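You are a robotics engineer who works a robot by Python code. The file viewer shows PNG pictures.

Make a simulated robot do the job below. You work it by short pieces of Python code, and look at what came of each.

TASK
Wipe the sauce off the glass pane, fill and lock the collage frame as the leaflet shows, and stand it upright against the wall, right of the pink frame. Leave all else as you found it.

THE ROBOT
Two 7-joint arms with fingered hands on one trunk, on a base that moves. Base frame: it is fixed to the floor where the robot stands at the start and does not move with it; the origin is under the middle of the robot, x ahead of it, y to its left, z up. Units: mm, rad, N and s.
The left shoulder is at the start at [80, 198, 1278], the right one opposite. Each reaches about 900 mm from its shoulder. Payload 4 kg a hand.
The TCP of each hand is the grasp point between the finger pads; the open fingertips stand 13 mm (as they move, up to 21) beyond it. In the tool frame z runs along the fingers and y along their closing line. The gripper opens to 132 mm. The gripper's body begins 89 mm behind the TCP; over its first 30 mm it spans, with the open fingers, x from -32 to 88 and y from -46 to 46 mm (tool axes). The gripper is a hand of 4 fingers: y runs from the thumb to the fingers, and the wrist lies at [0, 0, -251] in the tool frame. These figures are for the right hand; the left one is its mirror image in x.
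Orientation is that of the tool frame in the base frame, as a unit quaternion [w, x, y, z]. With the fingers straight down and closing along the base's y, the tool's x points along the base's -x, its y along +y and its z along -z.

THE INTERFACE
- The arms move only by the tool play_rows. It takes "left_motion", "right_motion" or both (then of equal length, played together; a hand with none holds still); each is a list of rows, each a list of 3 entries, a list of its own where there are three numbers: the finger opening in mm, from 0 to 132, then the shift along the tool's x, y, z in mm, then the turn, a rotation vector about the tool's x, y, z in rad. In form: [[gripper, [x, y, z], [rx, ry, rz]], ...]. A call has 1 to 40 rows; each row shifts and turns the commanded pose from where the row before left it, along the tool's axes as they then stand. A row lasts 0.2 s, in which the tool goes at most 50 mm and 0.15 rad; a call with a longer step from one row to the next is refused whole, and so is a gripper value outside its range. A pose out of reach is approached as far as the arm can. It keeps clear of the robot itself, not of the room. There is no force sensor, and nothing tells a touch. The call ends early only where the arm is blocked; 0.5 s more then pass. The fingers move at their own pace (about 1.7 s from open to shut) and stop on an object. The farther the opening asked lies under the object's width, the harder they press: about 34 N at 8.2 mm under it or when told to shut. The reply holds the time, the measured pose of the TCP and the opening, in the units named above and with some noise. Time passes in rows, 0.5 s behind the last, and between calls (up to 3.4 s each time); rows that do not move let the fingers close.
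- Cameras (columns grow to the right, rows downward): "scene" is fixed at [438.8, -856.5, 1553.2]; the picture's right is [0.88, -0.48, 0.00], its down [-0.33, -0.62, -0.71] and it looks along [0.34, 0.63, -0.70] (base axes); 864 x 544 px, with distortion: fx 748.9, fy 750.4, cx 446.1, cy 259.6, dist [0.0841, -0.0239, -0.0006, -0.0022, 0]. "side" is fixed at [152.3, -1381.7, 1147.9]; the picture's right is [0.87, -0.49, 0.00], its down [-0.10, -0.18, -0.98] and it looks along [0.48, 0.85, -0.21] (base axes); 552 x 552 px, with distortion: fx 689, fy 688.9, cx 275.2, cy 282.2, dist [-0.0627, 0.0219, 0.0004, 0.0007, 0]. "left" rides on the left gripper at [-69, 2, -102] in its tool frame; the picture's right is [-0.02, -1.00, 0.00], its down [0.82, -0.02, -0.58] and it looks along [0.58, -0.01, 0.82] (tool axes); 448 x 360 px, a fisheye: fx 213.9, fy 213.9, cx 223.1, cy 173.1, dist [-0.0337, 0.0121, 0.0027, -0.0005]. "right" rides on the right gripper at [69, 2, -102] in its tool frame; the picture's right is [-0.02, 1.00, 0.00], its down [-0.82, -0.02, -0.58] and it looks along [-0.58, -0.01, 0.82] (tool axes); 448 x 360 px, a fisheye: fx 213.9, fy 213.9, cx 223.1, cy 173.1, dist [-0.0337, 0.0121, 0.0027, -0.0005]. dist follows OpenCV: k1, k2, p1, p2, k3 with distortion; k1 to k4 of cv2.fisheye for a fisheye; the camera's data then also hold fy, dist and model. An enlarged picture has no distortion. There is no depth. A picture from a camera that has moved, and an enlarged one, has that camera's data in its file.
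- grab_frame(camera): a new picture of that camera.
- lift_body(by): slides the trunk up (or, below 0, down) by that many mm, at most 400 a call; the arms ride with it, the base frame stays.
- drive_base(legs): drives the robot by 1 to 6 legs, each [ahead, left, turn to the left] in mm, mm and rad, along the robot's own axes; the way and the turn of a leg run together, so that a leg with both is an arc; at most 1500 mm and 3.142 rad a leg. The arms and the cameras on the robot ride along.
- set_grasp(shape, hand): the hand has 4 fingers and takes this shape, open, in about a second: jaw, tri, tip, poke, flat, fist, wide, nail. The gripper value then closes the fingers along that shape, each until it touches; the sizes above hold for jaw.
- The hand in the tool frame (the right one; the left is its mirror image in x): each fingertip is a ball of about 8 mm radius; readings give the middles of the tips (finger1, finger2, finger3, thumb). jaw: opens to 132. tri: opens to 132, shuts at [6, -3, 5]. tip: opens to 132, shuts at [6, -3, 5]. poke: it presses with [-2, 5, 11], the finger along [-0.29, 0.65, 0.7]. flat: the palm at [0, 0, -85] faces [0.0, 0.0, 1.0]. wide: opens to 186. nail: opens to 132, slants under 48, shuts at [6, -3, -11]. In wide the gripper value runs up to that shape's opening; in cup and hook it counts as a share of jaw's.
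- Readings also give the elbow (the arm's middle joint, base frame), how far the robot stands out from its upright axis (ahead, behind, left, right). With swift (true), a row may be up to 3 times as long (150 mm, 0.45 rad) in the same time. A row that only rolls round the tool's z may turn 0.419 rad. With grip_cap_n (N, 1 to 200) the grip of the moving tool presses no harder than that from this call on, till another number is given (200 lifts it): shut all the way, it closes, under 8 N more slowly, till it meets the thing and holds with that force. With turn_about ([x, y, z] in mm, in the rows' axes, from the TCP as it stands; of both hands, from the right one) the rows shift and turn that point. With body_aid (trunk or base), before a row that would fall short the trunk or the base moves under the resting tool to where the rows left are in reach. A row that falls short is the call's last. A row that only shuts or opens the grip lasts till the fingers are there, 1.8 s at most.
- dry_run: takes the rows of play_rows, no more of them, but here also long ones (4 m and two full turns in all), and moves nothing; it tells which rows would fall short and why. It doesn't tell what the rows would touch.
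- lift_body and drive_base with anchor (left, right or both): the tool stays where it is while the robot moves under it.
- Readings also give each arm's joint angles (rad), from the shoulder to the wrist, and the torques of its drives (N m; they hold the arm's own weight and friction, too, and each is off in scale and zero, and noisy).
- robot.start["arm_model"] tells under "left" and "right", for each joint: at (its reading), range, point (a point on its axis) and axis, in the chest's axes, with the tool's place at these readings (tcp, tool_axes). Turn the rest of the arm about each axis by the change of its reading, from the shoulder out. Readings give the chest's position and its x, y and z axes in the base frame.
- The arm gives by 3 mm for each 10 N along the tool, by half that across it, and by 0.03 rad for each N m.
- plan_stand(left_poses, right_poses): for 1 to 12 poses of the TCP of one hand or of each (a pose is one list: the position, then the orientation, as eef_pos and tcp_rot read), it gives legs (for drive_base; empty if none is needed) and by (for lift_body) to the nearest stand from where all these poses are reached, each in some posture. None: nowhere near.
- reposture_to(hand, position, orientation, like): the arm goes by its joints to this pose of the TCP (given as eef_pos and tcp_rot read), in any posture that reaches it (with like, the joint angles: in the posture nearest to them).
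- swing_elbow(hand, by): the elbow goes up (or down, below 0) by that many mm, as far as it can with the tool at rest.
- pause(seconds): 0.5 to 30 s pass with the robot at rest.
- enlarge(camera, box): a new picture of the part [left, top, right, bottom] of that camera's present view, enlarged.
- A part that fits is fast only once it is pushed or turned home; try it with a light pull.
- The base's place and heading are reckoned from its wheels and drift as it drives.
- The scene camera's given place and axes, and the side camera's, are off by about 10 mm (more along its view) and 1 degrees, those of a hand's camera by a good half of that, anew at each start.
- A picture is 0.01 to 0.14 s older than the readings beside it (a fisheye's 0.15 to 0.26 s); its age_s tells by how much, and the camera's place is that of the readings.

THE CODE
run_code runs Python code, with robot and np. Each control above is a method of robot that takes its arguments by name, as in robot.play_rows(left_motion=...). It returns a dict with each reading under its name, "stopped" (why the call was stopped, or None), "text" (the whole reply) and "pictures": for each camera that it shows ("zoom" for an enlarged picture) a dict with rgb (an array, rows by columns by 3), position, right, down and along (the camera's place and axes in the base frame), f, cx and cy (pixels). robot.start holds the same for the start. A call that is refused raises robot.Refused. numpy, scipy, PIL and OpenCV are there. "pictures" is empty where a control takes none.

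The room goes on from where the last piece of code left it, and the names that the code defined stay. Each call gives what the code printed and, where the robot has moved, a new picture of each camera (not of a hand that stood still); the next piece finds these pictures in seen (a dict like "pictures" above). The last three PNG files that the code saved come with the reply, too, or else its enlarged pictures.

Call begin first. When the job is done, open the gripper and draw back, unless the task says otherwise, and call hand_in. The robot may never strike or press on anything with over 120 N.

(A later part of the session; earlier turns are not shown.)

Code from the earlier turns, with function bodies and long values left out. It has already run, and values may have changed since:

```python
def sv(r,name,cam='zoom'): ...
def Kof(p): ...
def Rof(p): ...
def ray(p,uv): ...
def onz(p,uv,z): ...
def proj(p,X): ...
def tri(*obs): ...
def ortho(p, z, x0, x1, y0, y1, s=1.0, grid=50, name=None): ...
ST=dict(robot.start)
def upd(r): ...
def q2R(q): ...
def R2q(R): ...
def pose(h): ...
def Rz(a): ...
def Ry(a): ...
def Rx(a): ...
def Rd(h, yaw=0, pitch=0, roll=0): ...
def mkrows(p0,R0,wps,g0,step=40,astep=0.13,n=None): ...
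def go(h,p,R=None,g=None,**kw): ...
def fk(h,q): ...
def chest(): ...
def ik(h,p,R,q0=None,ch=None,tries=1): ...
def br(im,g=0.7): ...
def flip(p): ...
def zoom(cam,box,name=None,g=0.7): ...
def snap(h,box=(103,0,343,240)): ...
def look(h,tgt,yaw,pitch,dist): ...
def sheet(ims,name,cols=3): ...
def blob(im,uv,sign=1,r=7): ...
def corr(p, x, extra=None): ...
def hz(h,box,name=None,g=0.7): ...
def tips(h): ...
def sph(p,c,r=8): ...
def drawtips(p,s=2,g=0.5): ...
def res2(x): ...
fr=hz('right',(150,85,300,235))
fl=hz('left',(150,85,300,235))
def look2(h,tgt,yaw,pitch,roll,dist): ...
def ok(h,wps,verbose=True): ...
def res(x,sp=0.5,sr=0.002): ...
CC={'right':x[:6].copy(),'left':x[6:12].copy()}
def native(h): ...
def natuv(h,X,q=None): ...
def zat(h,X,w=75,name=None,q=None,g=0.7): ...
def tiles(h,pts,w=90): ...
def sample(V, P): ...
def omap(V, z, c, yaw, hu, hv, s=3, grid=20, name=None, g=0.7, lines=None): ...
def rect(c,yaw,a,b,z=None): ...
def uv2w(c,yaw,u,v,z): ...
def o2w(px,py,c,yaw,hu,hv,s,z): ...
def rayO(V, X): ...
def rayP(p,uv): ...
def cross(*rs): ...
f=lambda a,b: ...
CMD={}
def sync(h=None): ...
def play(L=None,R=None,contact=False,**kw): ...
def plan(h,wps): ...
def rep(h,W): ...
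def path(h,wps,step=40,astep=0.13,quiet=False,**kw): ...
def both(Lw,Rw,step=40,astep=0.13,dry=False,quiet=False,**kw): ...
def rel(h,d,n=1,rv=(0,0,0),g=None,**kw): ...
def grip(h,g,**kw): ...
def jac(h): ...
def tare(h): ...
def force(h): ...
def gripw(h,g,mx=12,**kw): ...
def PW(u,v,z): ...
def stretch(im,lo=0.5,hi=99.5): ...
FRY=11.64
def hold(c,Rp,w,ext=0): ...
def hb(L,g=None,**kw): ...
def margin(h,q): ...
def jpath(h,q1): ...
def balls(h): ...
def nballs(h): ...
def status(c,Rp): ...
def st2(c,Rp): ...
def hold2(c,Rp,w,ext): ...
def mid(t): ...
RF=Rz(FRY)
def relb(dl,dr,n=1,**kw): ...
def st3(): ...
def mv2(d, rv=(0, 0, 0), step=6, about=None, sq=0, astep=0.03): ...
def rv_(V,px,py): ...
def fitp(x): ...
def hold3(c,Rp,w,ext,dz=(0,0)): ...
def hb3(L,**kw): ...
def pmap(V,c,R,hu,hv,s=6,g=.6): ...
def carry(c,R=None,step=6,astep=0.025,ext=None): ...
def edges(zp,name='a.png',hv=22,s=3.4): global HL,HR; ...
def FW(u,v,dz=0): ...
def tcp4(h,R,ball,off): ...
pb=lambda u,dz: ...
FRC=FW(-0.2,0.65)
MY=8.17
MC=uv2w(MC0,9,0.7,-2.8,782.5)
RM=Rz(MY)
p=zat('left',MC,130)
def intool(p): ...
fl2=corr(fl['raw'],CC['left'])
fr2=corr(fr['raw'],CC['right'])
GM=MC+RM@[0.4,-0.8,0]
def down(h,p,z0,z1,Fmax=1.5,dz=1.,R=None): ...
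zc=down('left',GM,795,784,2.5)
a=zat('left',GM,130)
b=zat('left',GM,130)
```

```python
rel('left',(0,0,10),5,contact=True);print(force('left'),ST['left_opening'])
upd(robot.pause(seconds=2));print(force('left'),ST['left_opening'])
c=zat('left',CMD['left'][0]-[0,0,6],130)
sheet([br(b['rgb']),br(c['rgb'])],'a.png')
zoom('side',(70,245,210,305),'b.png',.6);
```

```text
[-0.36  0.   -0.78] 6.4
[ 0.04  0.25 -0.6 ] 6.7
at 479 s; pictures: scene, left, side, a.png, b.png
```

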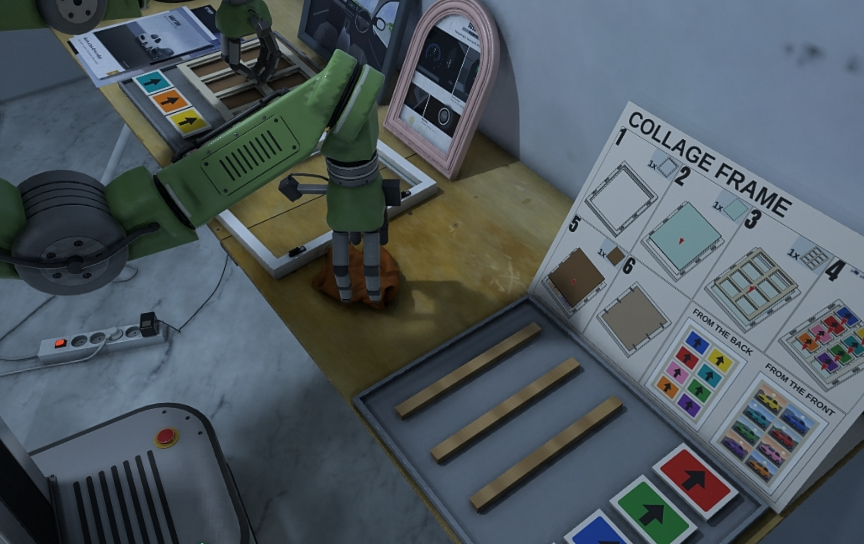

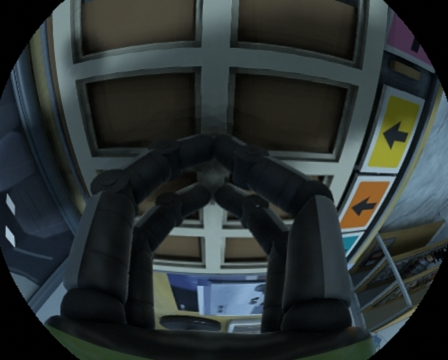

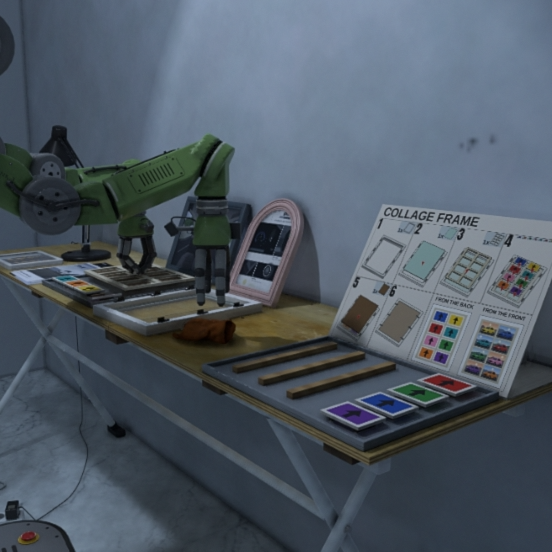

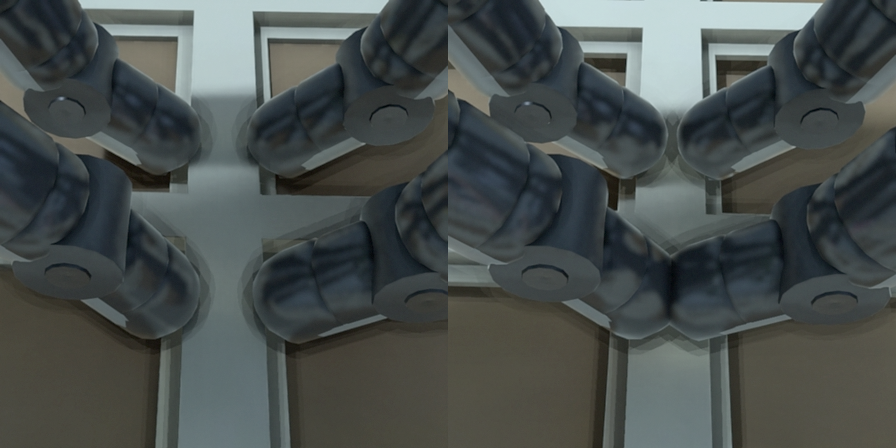

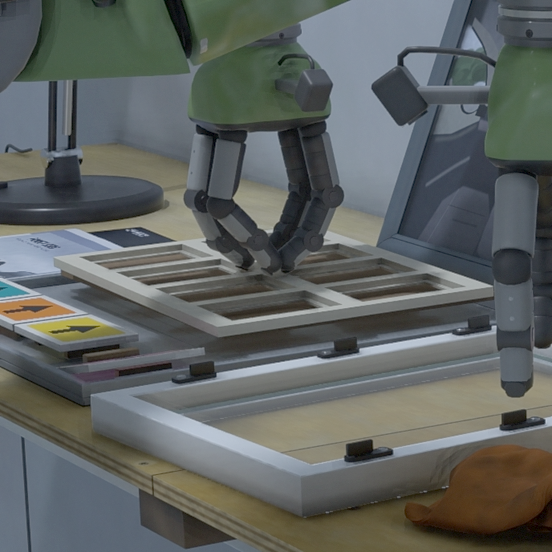

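```python
rel('left',(0,0,-4),4,contact=True);gripw('left',36,contact=True)
rel('left',(0,0,30),4,contact=True)
RL=Rd('left',MY)
go('left',MC+RM@[0,-33,60],RL,92);gripw('left',92);upd(robot.pause(seconds=.5))
M2=tiles('left',rect(MC,MY,230,300),130)
omap(M2,782.5,MC,MY,120,160,3.4,10,'b.png');print((M2['position']-MC)@RM,(tips('left')-MC)@RM)
```

```text
left grip [35.1, 35.2] t 483.0
left at [734.2 394.7 843.5] err [-1.62  0.02  1.  ] rot [0.   0.   0.09] open 90.5
left grip [90.5, 90.5] t 487.8
[-75.2  -29.34 160.99] [[-19.67 -85.34  54.73]
 [ 16.73 -86.04  56.46]
 [ 15.74  20.76  55.17]
 [-20.47  22.06  55.05]]
at 488 s; pictures: scene, left, side, b.png
```

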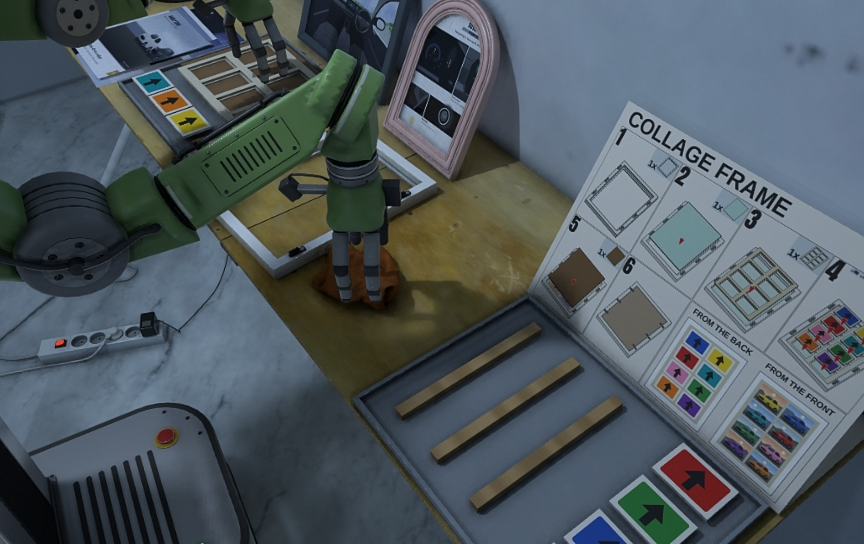

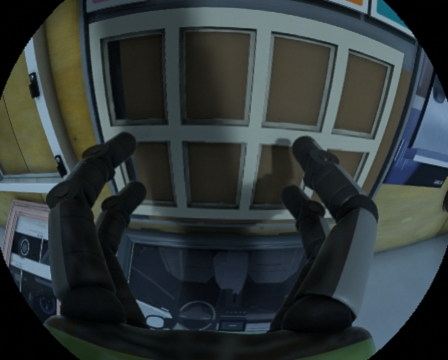

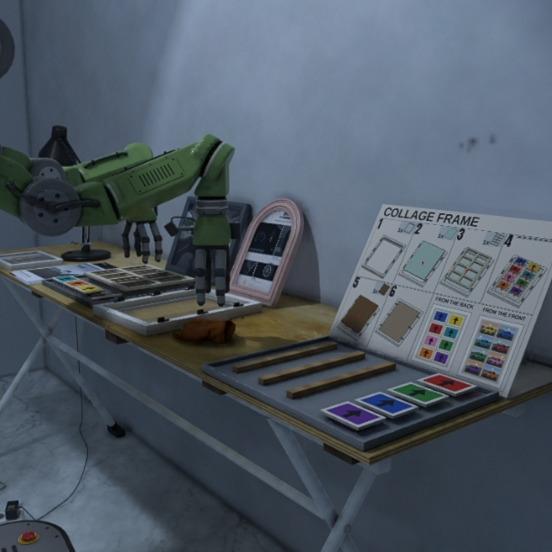

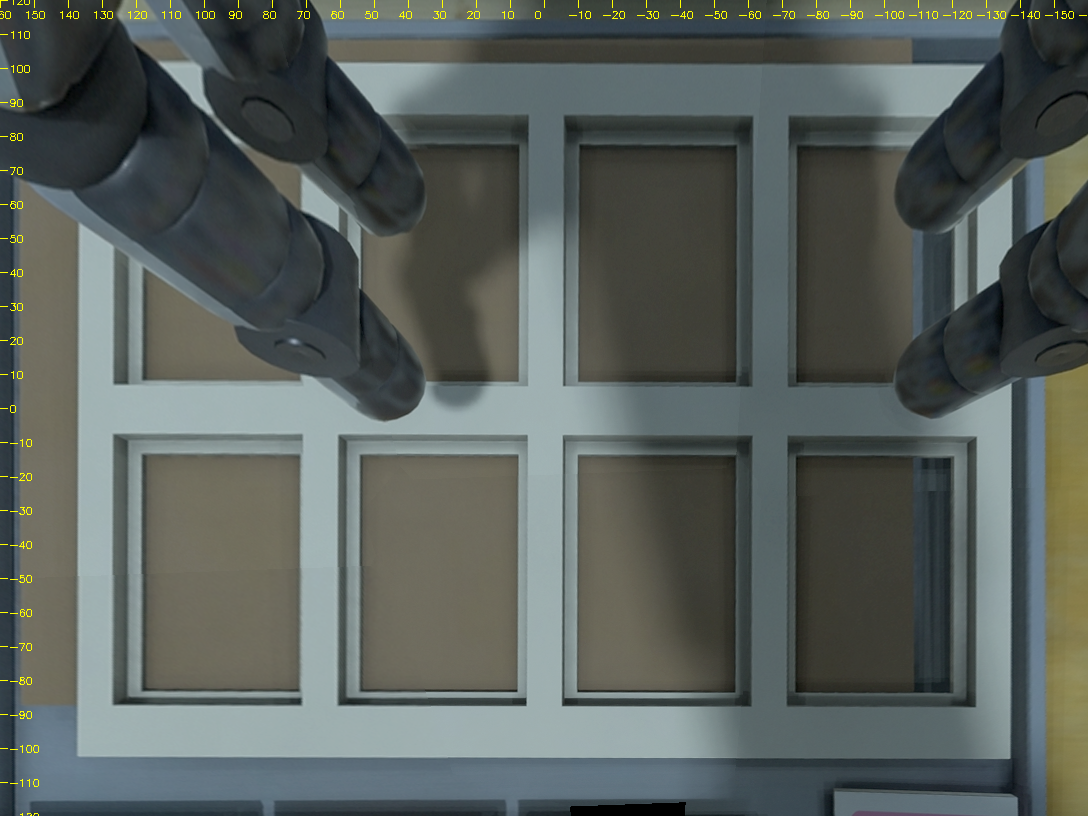

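```python
GM=MC+RM@[0.3,-33.2,0]
go('left',GM+[0,0,20],step=10)
zc=down('left',GM,792,784,2.0)
go('left',(GM[0],GM[1],zc-0.3),contact=True)
a=zat('left',GM,220)
gripw('left',0,grip_cap_n=12,contact=True);print(force('left'),ST['left_fingertips'])
b=zat('left',GM,220)
rel('left',(0,0,10),5,contact=True);print(force('left'),ST['left_opening'])
upd(robot.pause(seconds=2));print(force('left'),ST['left_opening'])
c=zat('left',GM+[0,0,10],220)
sheet([br(a['rgb']),br(b['rgb']),br(c['rgb'])],'a.png')
zoom('side',(70,245,210,305),'b.png',.6);
```

```text
left at [736.6 395.  803.1] err [0.46 0.48 0.6 ] rot [-0.01  0.09  0.25] open 90.5
left down [(791.0, 0.5), (790.0, 1.6), (789.0, 0.7), (788.0, 1.2), (787.0, 3.7)] contact at 788.2
left at [737.2 395.2 788.4] err [1.06 0.68 0.53] rot [-0.    0.07  0.19] open 91.7
left grip [77.2, 68.7, 57.4, 57.1, 57.1] t 497.1
[-0.29 -1.06 10.14] [[-17.4, 36.4, 5.0], [18.5, 36.0, 4.8], [17.6, -37.0, 4.7], [-18.4, -35.4, 5.3]]
[ 0.92  0.6  -0.71] 57.0
[ 0.21 -0.07 -0.26] 57.0
at 500 s; pictures: scene, left, side, a.png, b.png
```

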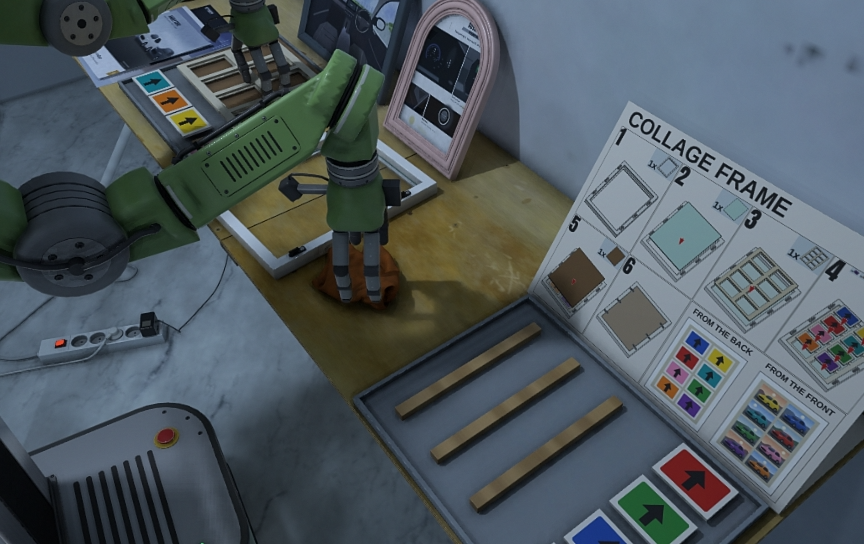

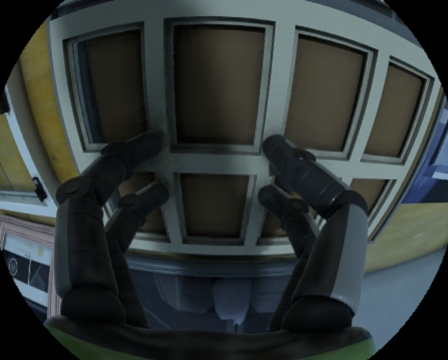

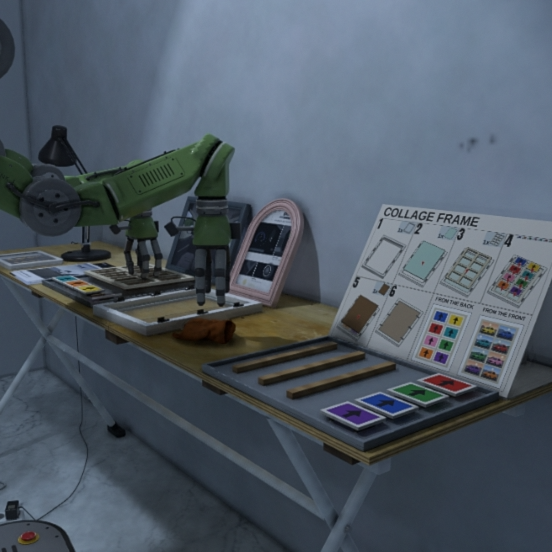

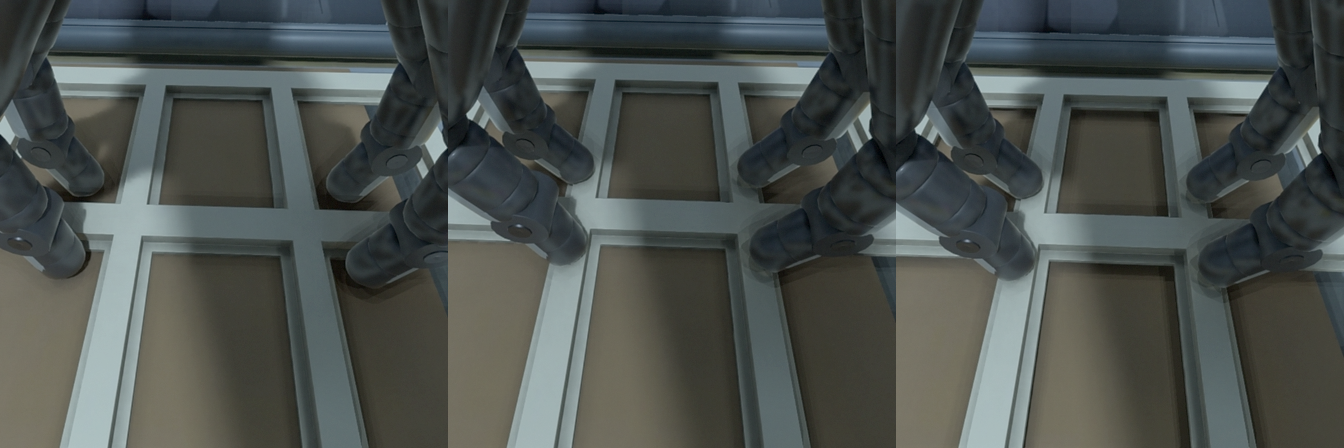

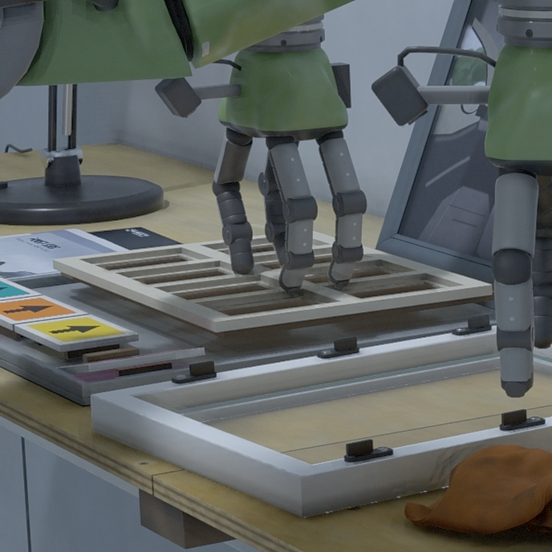

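```python
rel('left',(0,0,10),5,contact=True);print(force('left'),ST['left_opening'])
a=zoom('side',(115,258,175,293));c1=hz('left',(130,110,310,260))
for i in range(3): rel('left',(0,8,0),1,contact=True);rel('left',(0,-8,0),1,contact=True)
upd(robot.pause(seconds=3));print(force('left'),ST['left_opening'])
b=zoom('side',(115,258,175,293));c2=hz('left',(130,110,310,260))
sheet([br(a['rgb'],.6),br(b['rgb'],.6),br(c1['rgb']),br(c2['rgb'])],'a.png',2)
zoom('side',(70,245,210,305),'b.png',.6);
```

```text
[ 1.06  0.63 -0.51] 57.0
[ 0.49 -0.01 -0.38] 57.0
at 508 s; pictures: scene, left, side, a.png, b.png
```

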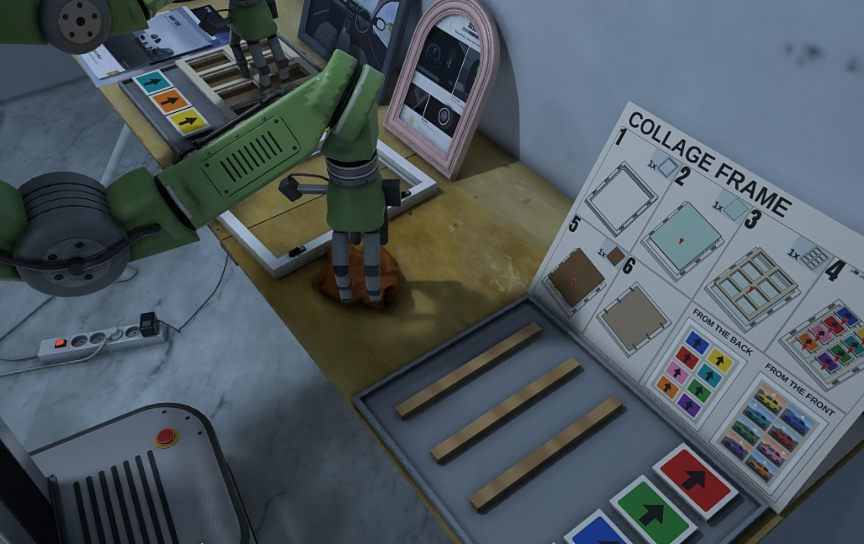

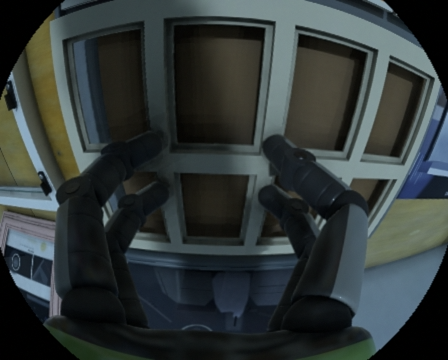

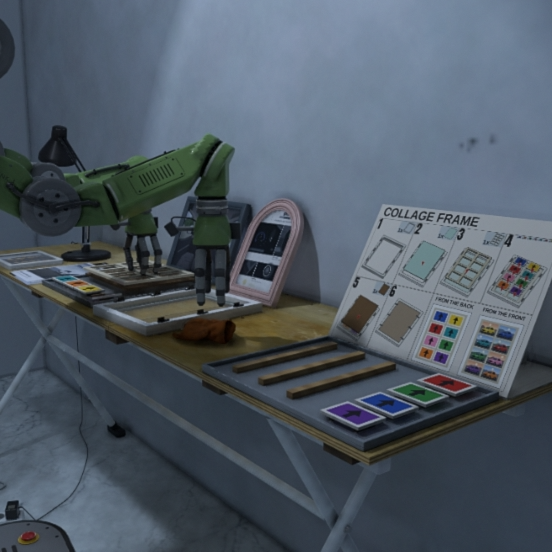

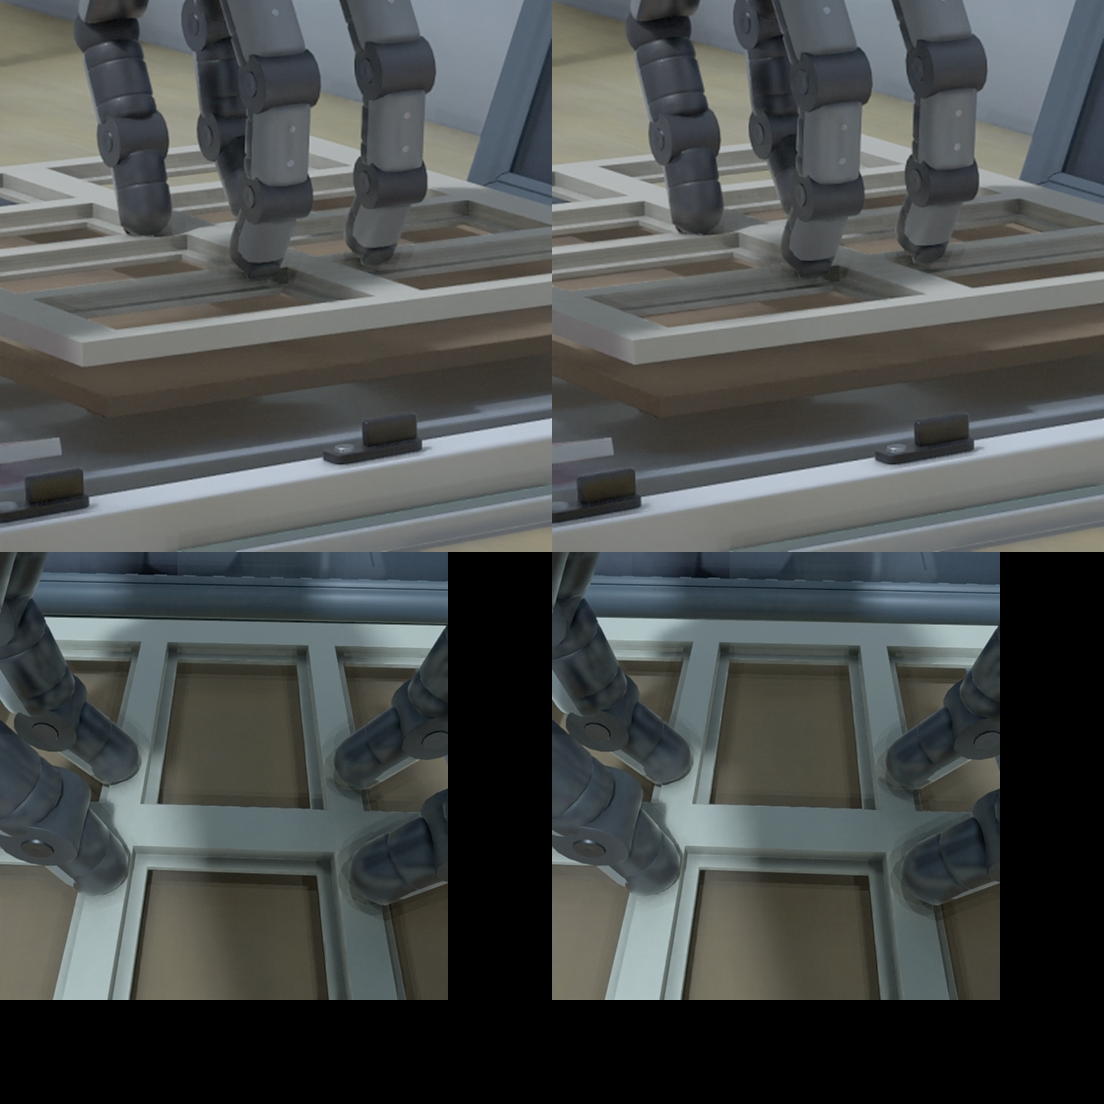

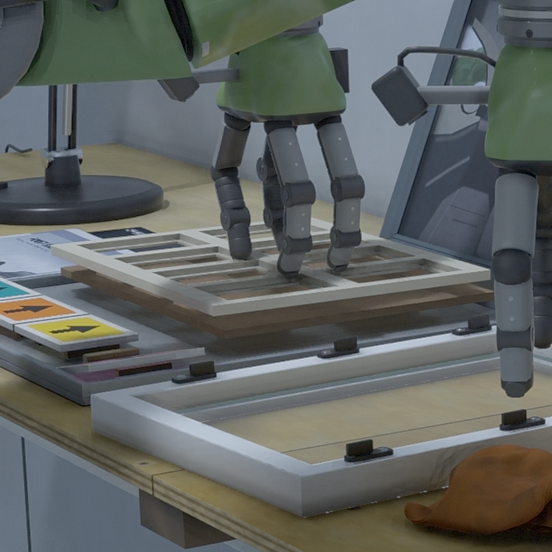

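```python
P0,R0=CMD['left'];OFFM=RM.T@(P0-MC);OFFM[2]=0;print(OFFM)
def matpose(c,yaw,z): 
    p=np.array([c[0],c[1],z])+Rz(yaw)@OFFM;return (p,Rz(yaw-MY)@R0)
ZT=818
W=[matpose(MC+RM@[-12,0,0],MY,ZT),matpose(FW(-8,0),MY,ZT)]
W2=[matpose(FW(-8*(1-t),0),MY+(FRY-90-MY)*t,ZT) for t in np.linspace(.125,1,8)]
print(ok('left',W+W2))
path('left',W[:1],step=3,contact=True)
r=path('left',W[1:],step=12,contact=True)
if not r['stopped'] and ST['left_opening']>52: r=path('left',W2,step=8,astep=.06,contact=True)
upd(robot.pause(seconds=.5))
M3=tiles('left',rect(FW(0,0,20),FRY,320,250),110)
sheet([omap(M3,z,FRC,FRY,170,135,3) for z in(773.5,805.5)],'a.png');print((M3['position']-FRC)@RF)
```

```text
[  0.3 -33.2   0. ]
True
left at [724.6 393.  816.7] err [ 0.33  0.18 -1.3 ] rot [-0.    0.07  0.19] open 57.0
left at [714.   50.3 816.6] err [ 0.25 -2.04 -1.4 ] rot [-0.    0.07  0.19] open 57.0
left at [684.4  79.4 816.7] err [ 0.29 -0.38 -1.3 ] rot [0.03 0.08 0.32] open 57.0
[-30.02  73.46 146.6 ]
at 524 s; pictures: scene, left, side, a.png
```

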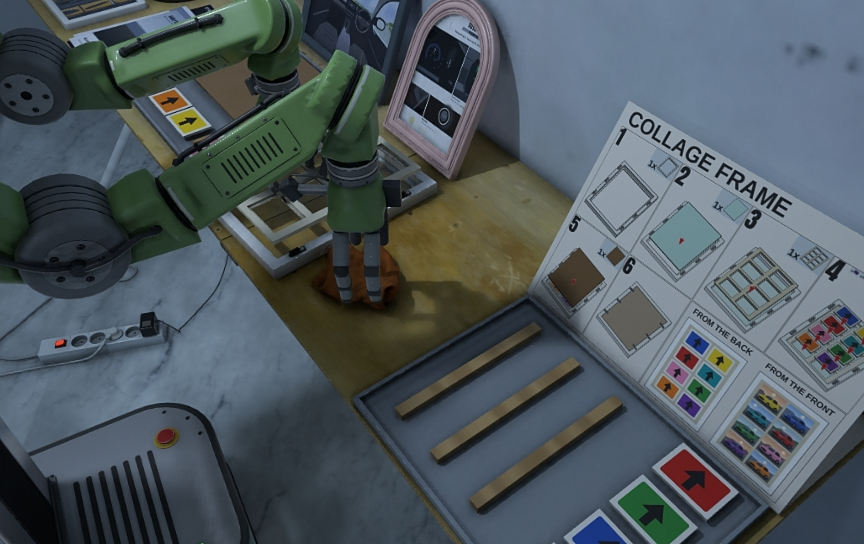

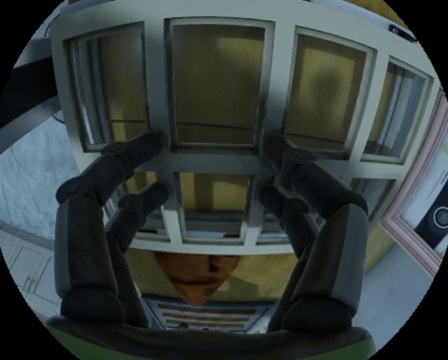

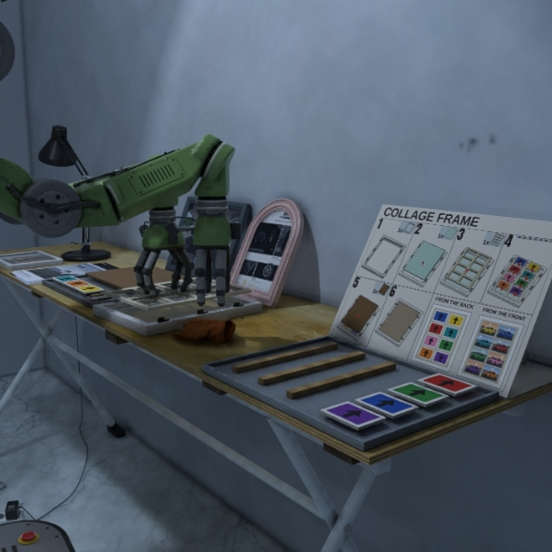

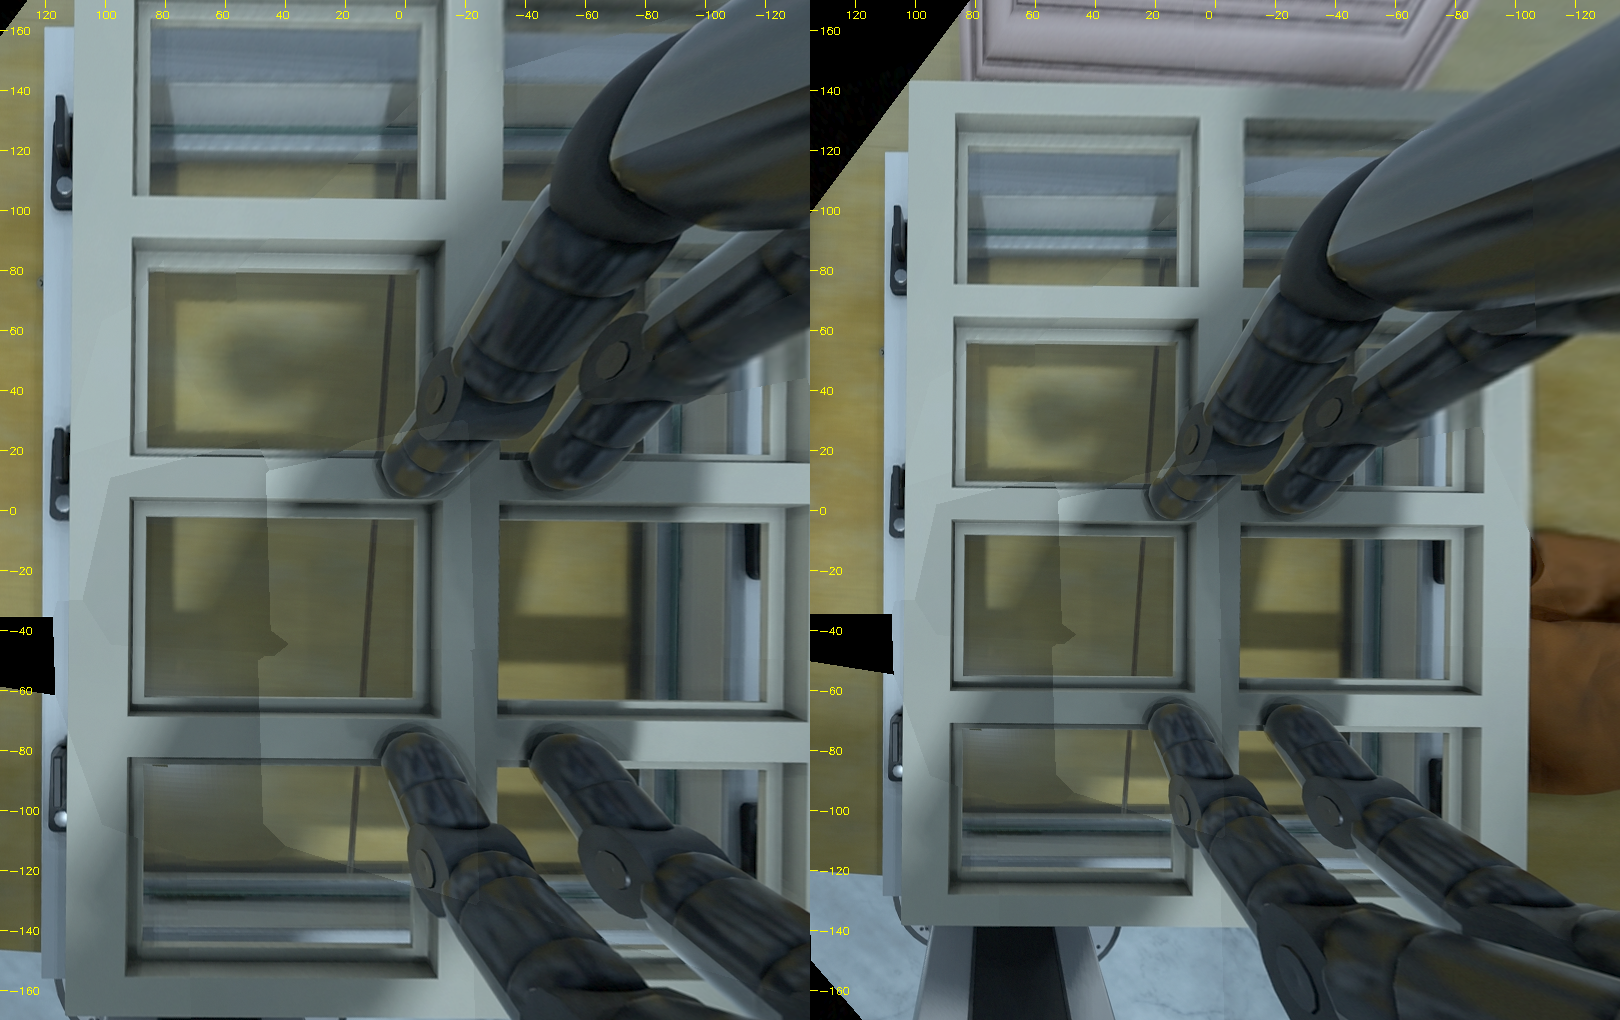

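```python
MP=dict(c=FW(0.6,-1.6),yaw=FRY-90+0.3)
path('left',[matpose(MP['c'],MP['yaw'],806),matpose(MP['c'],MP['yaw'],796)],step=3,contact=True)
RR=Rd('right',FRY+90,5)
go('right',FW(0,-165,75),RR,132);upd(robot.pause(seconds=.5))
M3=tiles('left',rect(FW(0,60,5),FRY,320,130),110);M4=tiles('right',rect(FW(0,-80,5),FRY,320,90),110)
sheet([pmap(M3,FW(0,90,dz),RF,170,40,3.2) for dz in(0,11)]+[pmap(M4,FW(0,-90,dz),RF,170,40,3.2) for dz in(0,11)],'a.png',4);print((M3['position']-FRC)@RF,(M4['position']-FRC)@RF)
```

```text
left at [684.8  78.2 795.6] err [-0.26  0.03 -0.4 ] rot [-0.12 -0.1   0.11] open 57.0
right at [749.  -74.5 848.5] err [-0.86  0.33  0.  ] rot [-0.16  0.46 -0.25] open 131.8
[-30.9   72.85 122.17] [   3.39 -232.01  170.73]
at 531 s; pictures: scene, right, left, side, a.png
```

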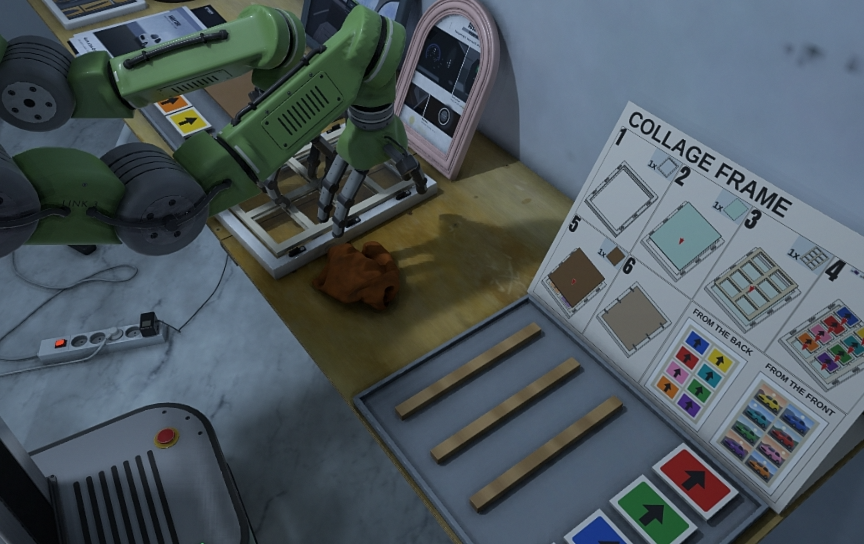

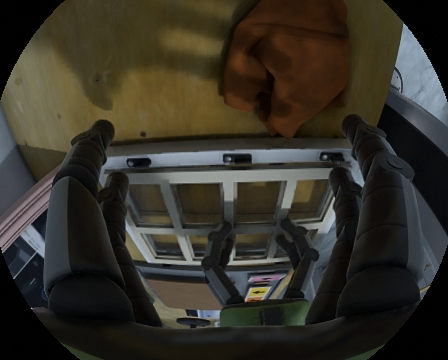

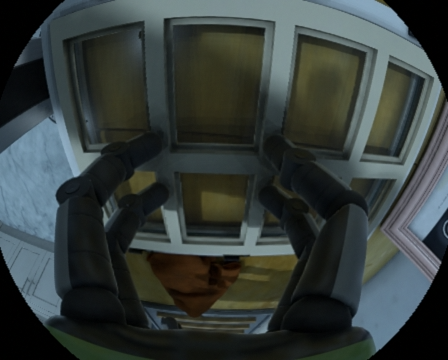

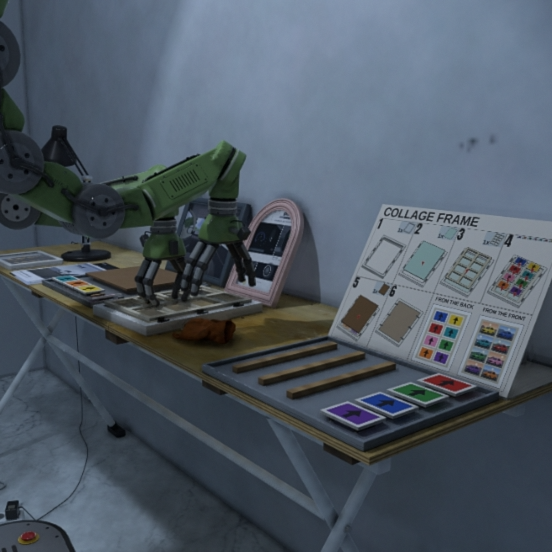

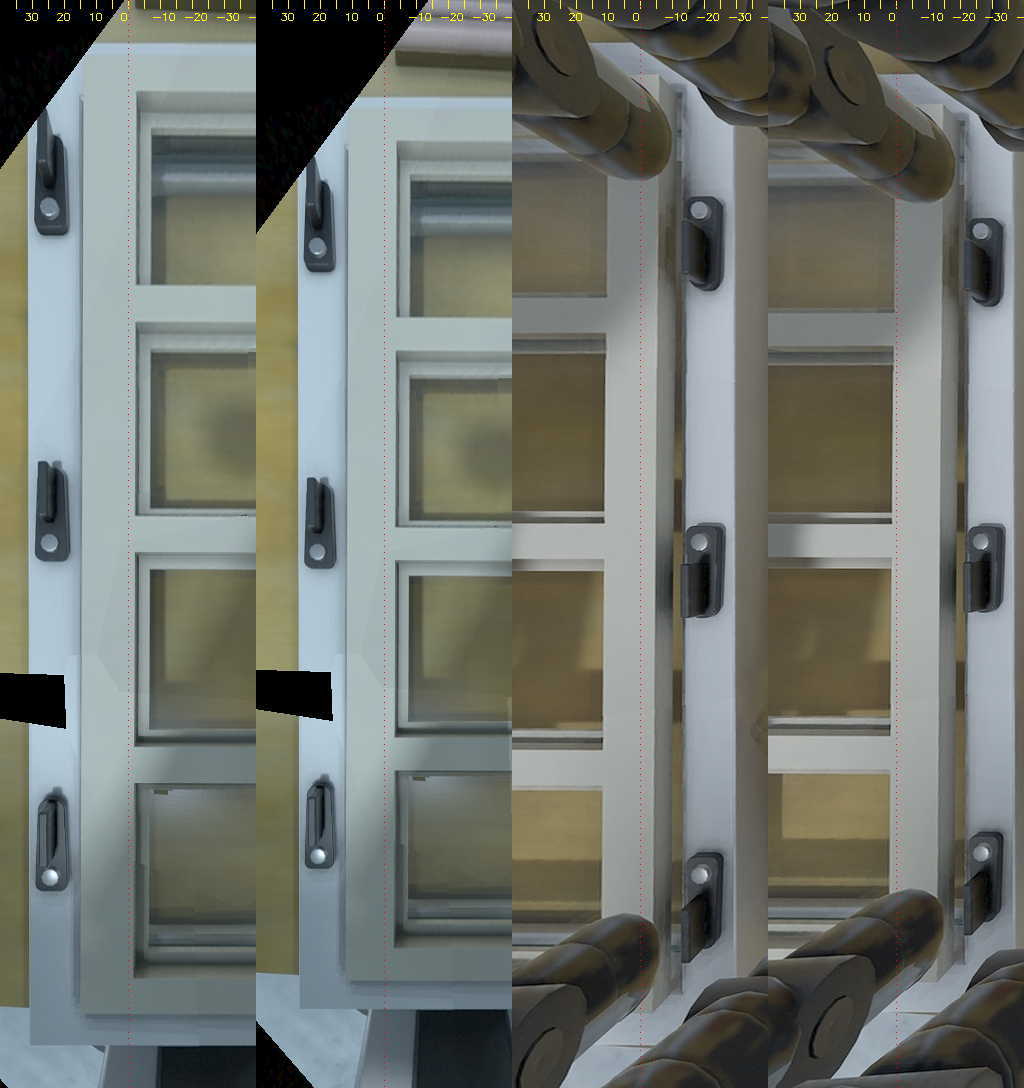

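```python
MP=dict(c=FW(1.2,-1.2),yaw=FRY-90+0.55)
p,R=matpose(MP['c'],MP['yaw'],795);go('left',p,R,contact=True);tare('left')
for z in(792,789,786,784,783,782,781,780,779,778):
    go('left',(p[0],p[1],z),step=1.5,contact=True,quiet=True);F=force('left');print(z,F,ST['left_opening'])
    if F[2]>2.5: break
zoom('side',(90,275,270,345),'b.png',.6)
zoom('scene',(190,110,450,290),'c.png',.6);
```

```text
left at [686.6  77.7 795.3] err [ 1.   -0.84  0.3 ] rot [-0.21 -0.02 -0.14] open 57.0
792 [-0.38 -0.24  2.81] 57.0
at 532 s; pictures: scene, side, b.png, c.png
```

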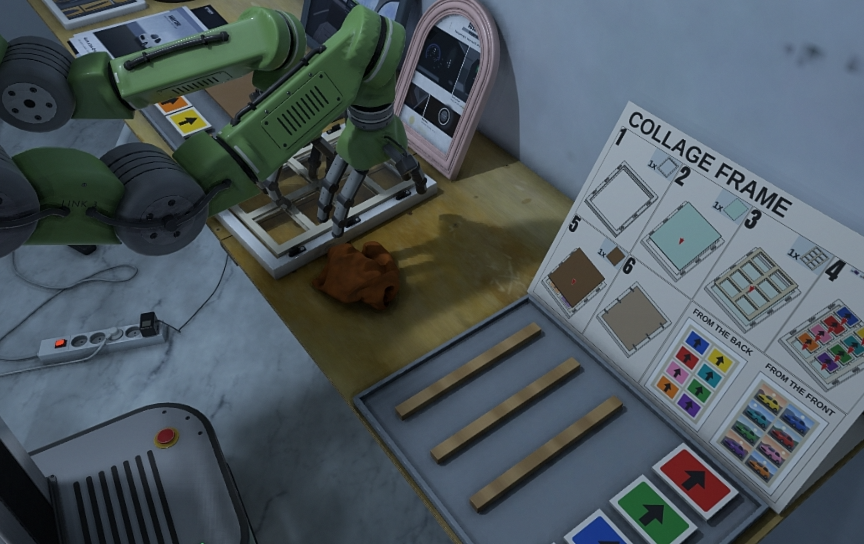

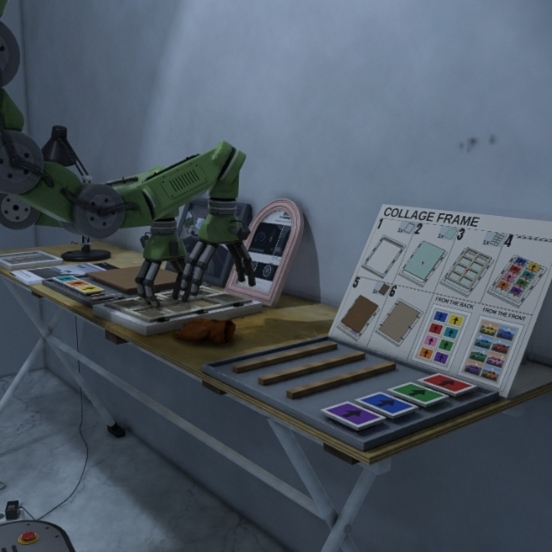

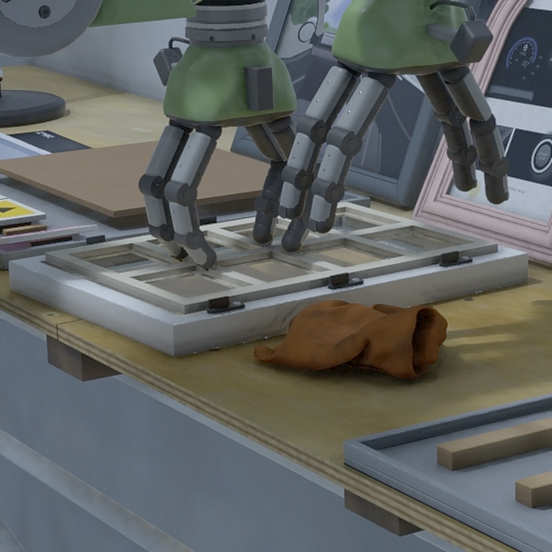

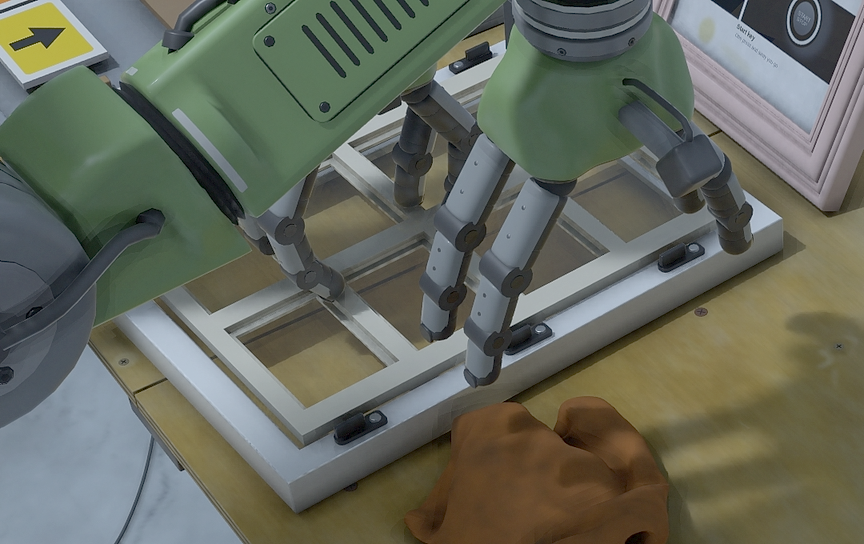

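```python
go('left',(p[0],p[1],793.5),contact=True,quiet=True)
go('right',FW(75,-150,75),Rd('right',FRY+90,-8),132);upd(robot.pause(seconds=.5))
q=native('right');ims=[br(zat('right',FW(138,-100,3),50,q=q)['rgb'],.8)]
q=native('left');ims+=[br(zat('left',FW(a,b,3),50,q=q)['rgb'],.8) for a,b in((-138,102),(138,102))]
sheet(ims,'a.png',3)
a=zoom('scene',(255,235,315,280));b=zoom('side',(232,292,266,312));sheet([br(a['rgb']),br(b['rgb'])],'b.png')
```

```text
right at [820.3 -43.9 849.4] err [0.01 1.11 0.9 ] rot [-0.01  0.16 -0.01] open 131.8
at 534 s; pictures: scene, right, side, a.png, b.png
```

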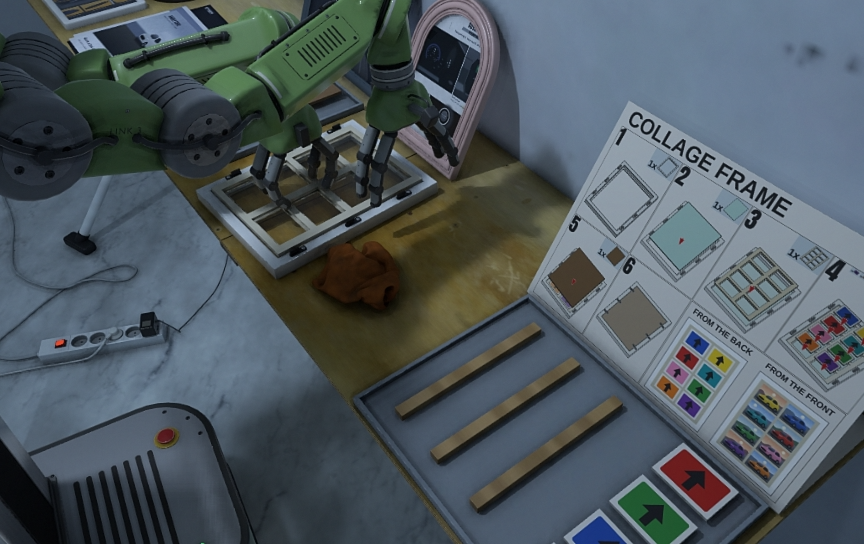

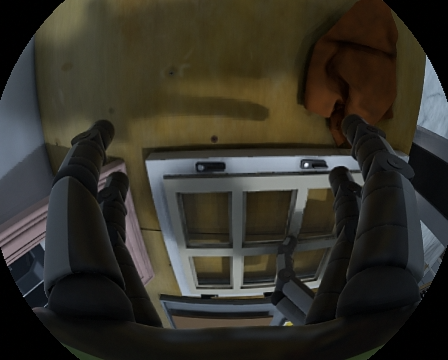

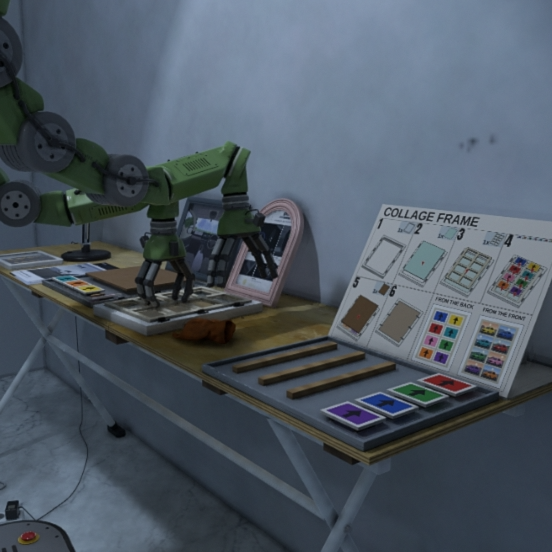

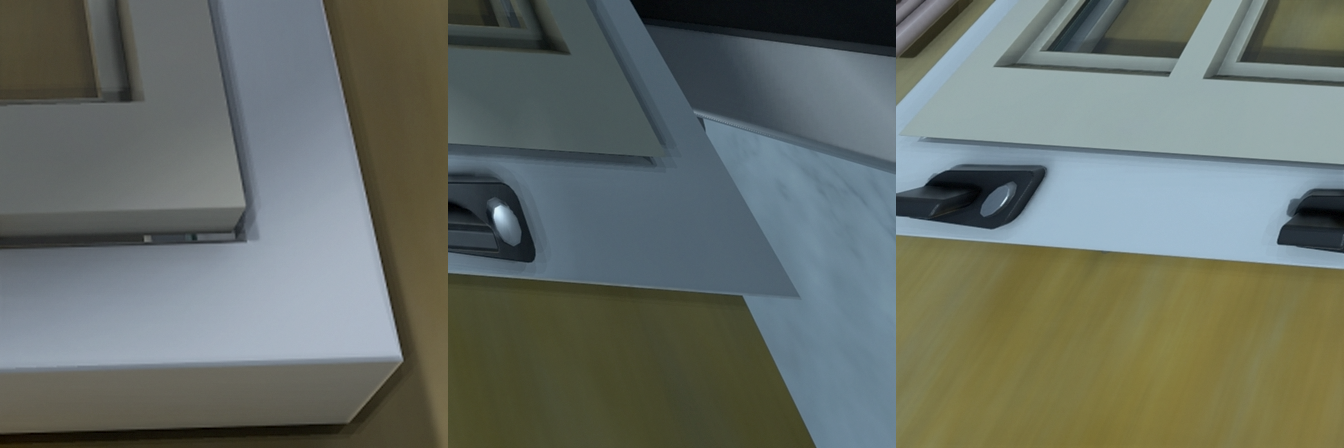

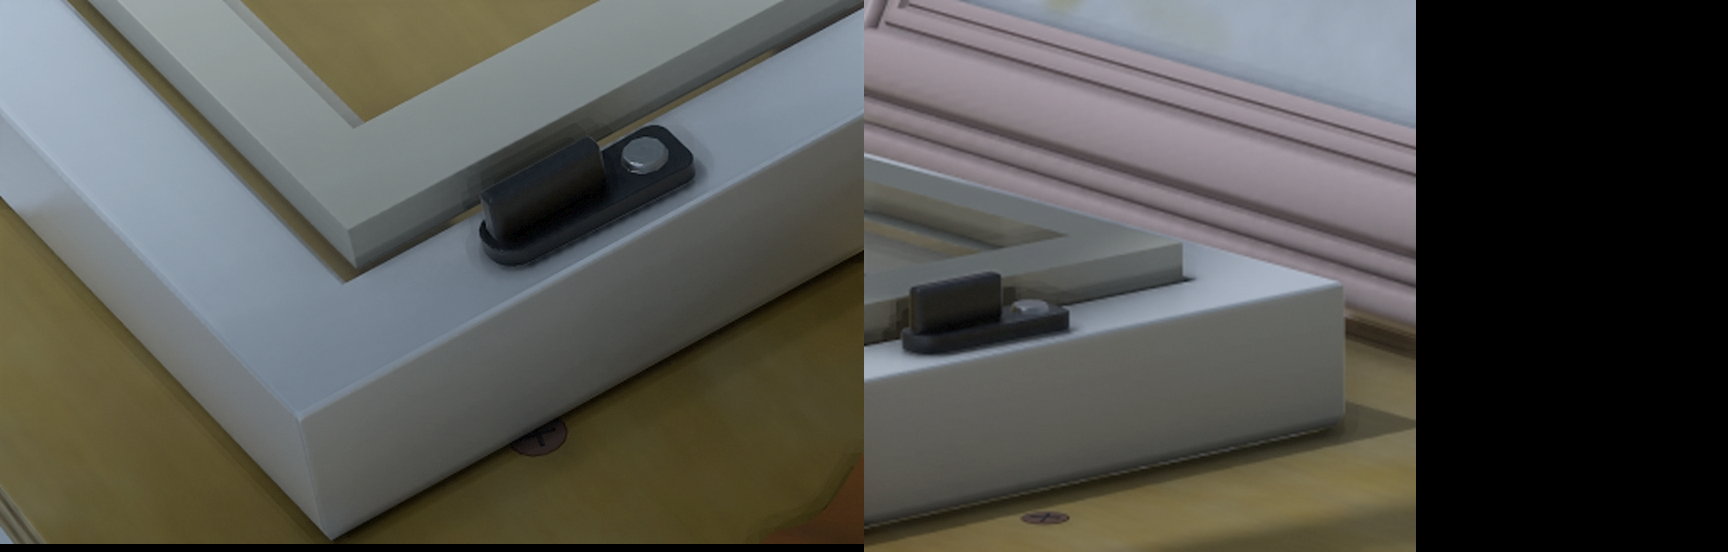

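```python
MP=dict(c=FW(0.7,-0.2),yaw=FRY-90+0.4)
p,R=matpose(MP['c'],MP['yaw'],795);go('left',p,R,contact=True);tare('left')
for z in(793,791,789,786,784,783,782,781,780,779,778):
    go('left',(p[0],p[1],z),step=1.5,contact=True,quiet=True);F=force('left');print(z,F,ST['left_opening'])
    if F[2]>2.8: break
zoom('scene',(190,110,450,290),'c.png',.6);
```

```text
left at [683.6  79.  794.2] err [-1.29 -0.5  -0.8 ] rot [ 0.04 -0.08 -0.08] open 57.2
793 [ 1.28  0.05 -0.22] 57.2
791 [ 1.73 -0.24  1.88] 57.2
789 [-0.62 -1.06  1.63] 50.3
786 [0.72 0.99 6.22] 46.8
at 538 s; pictures: scene, left, side, c.png
```

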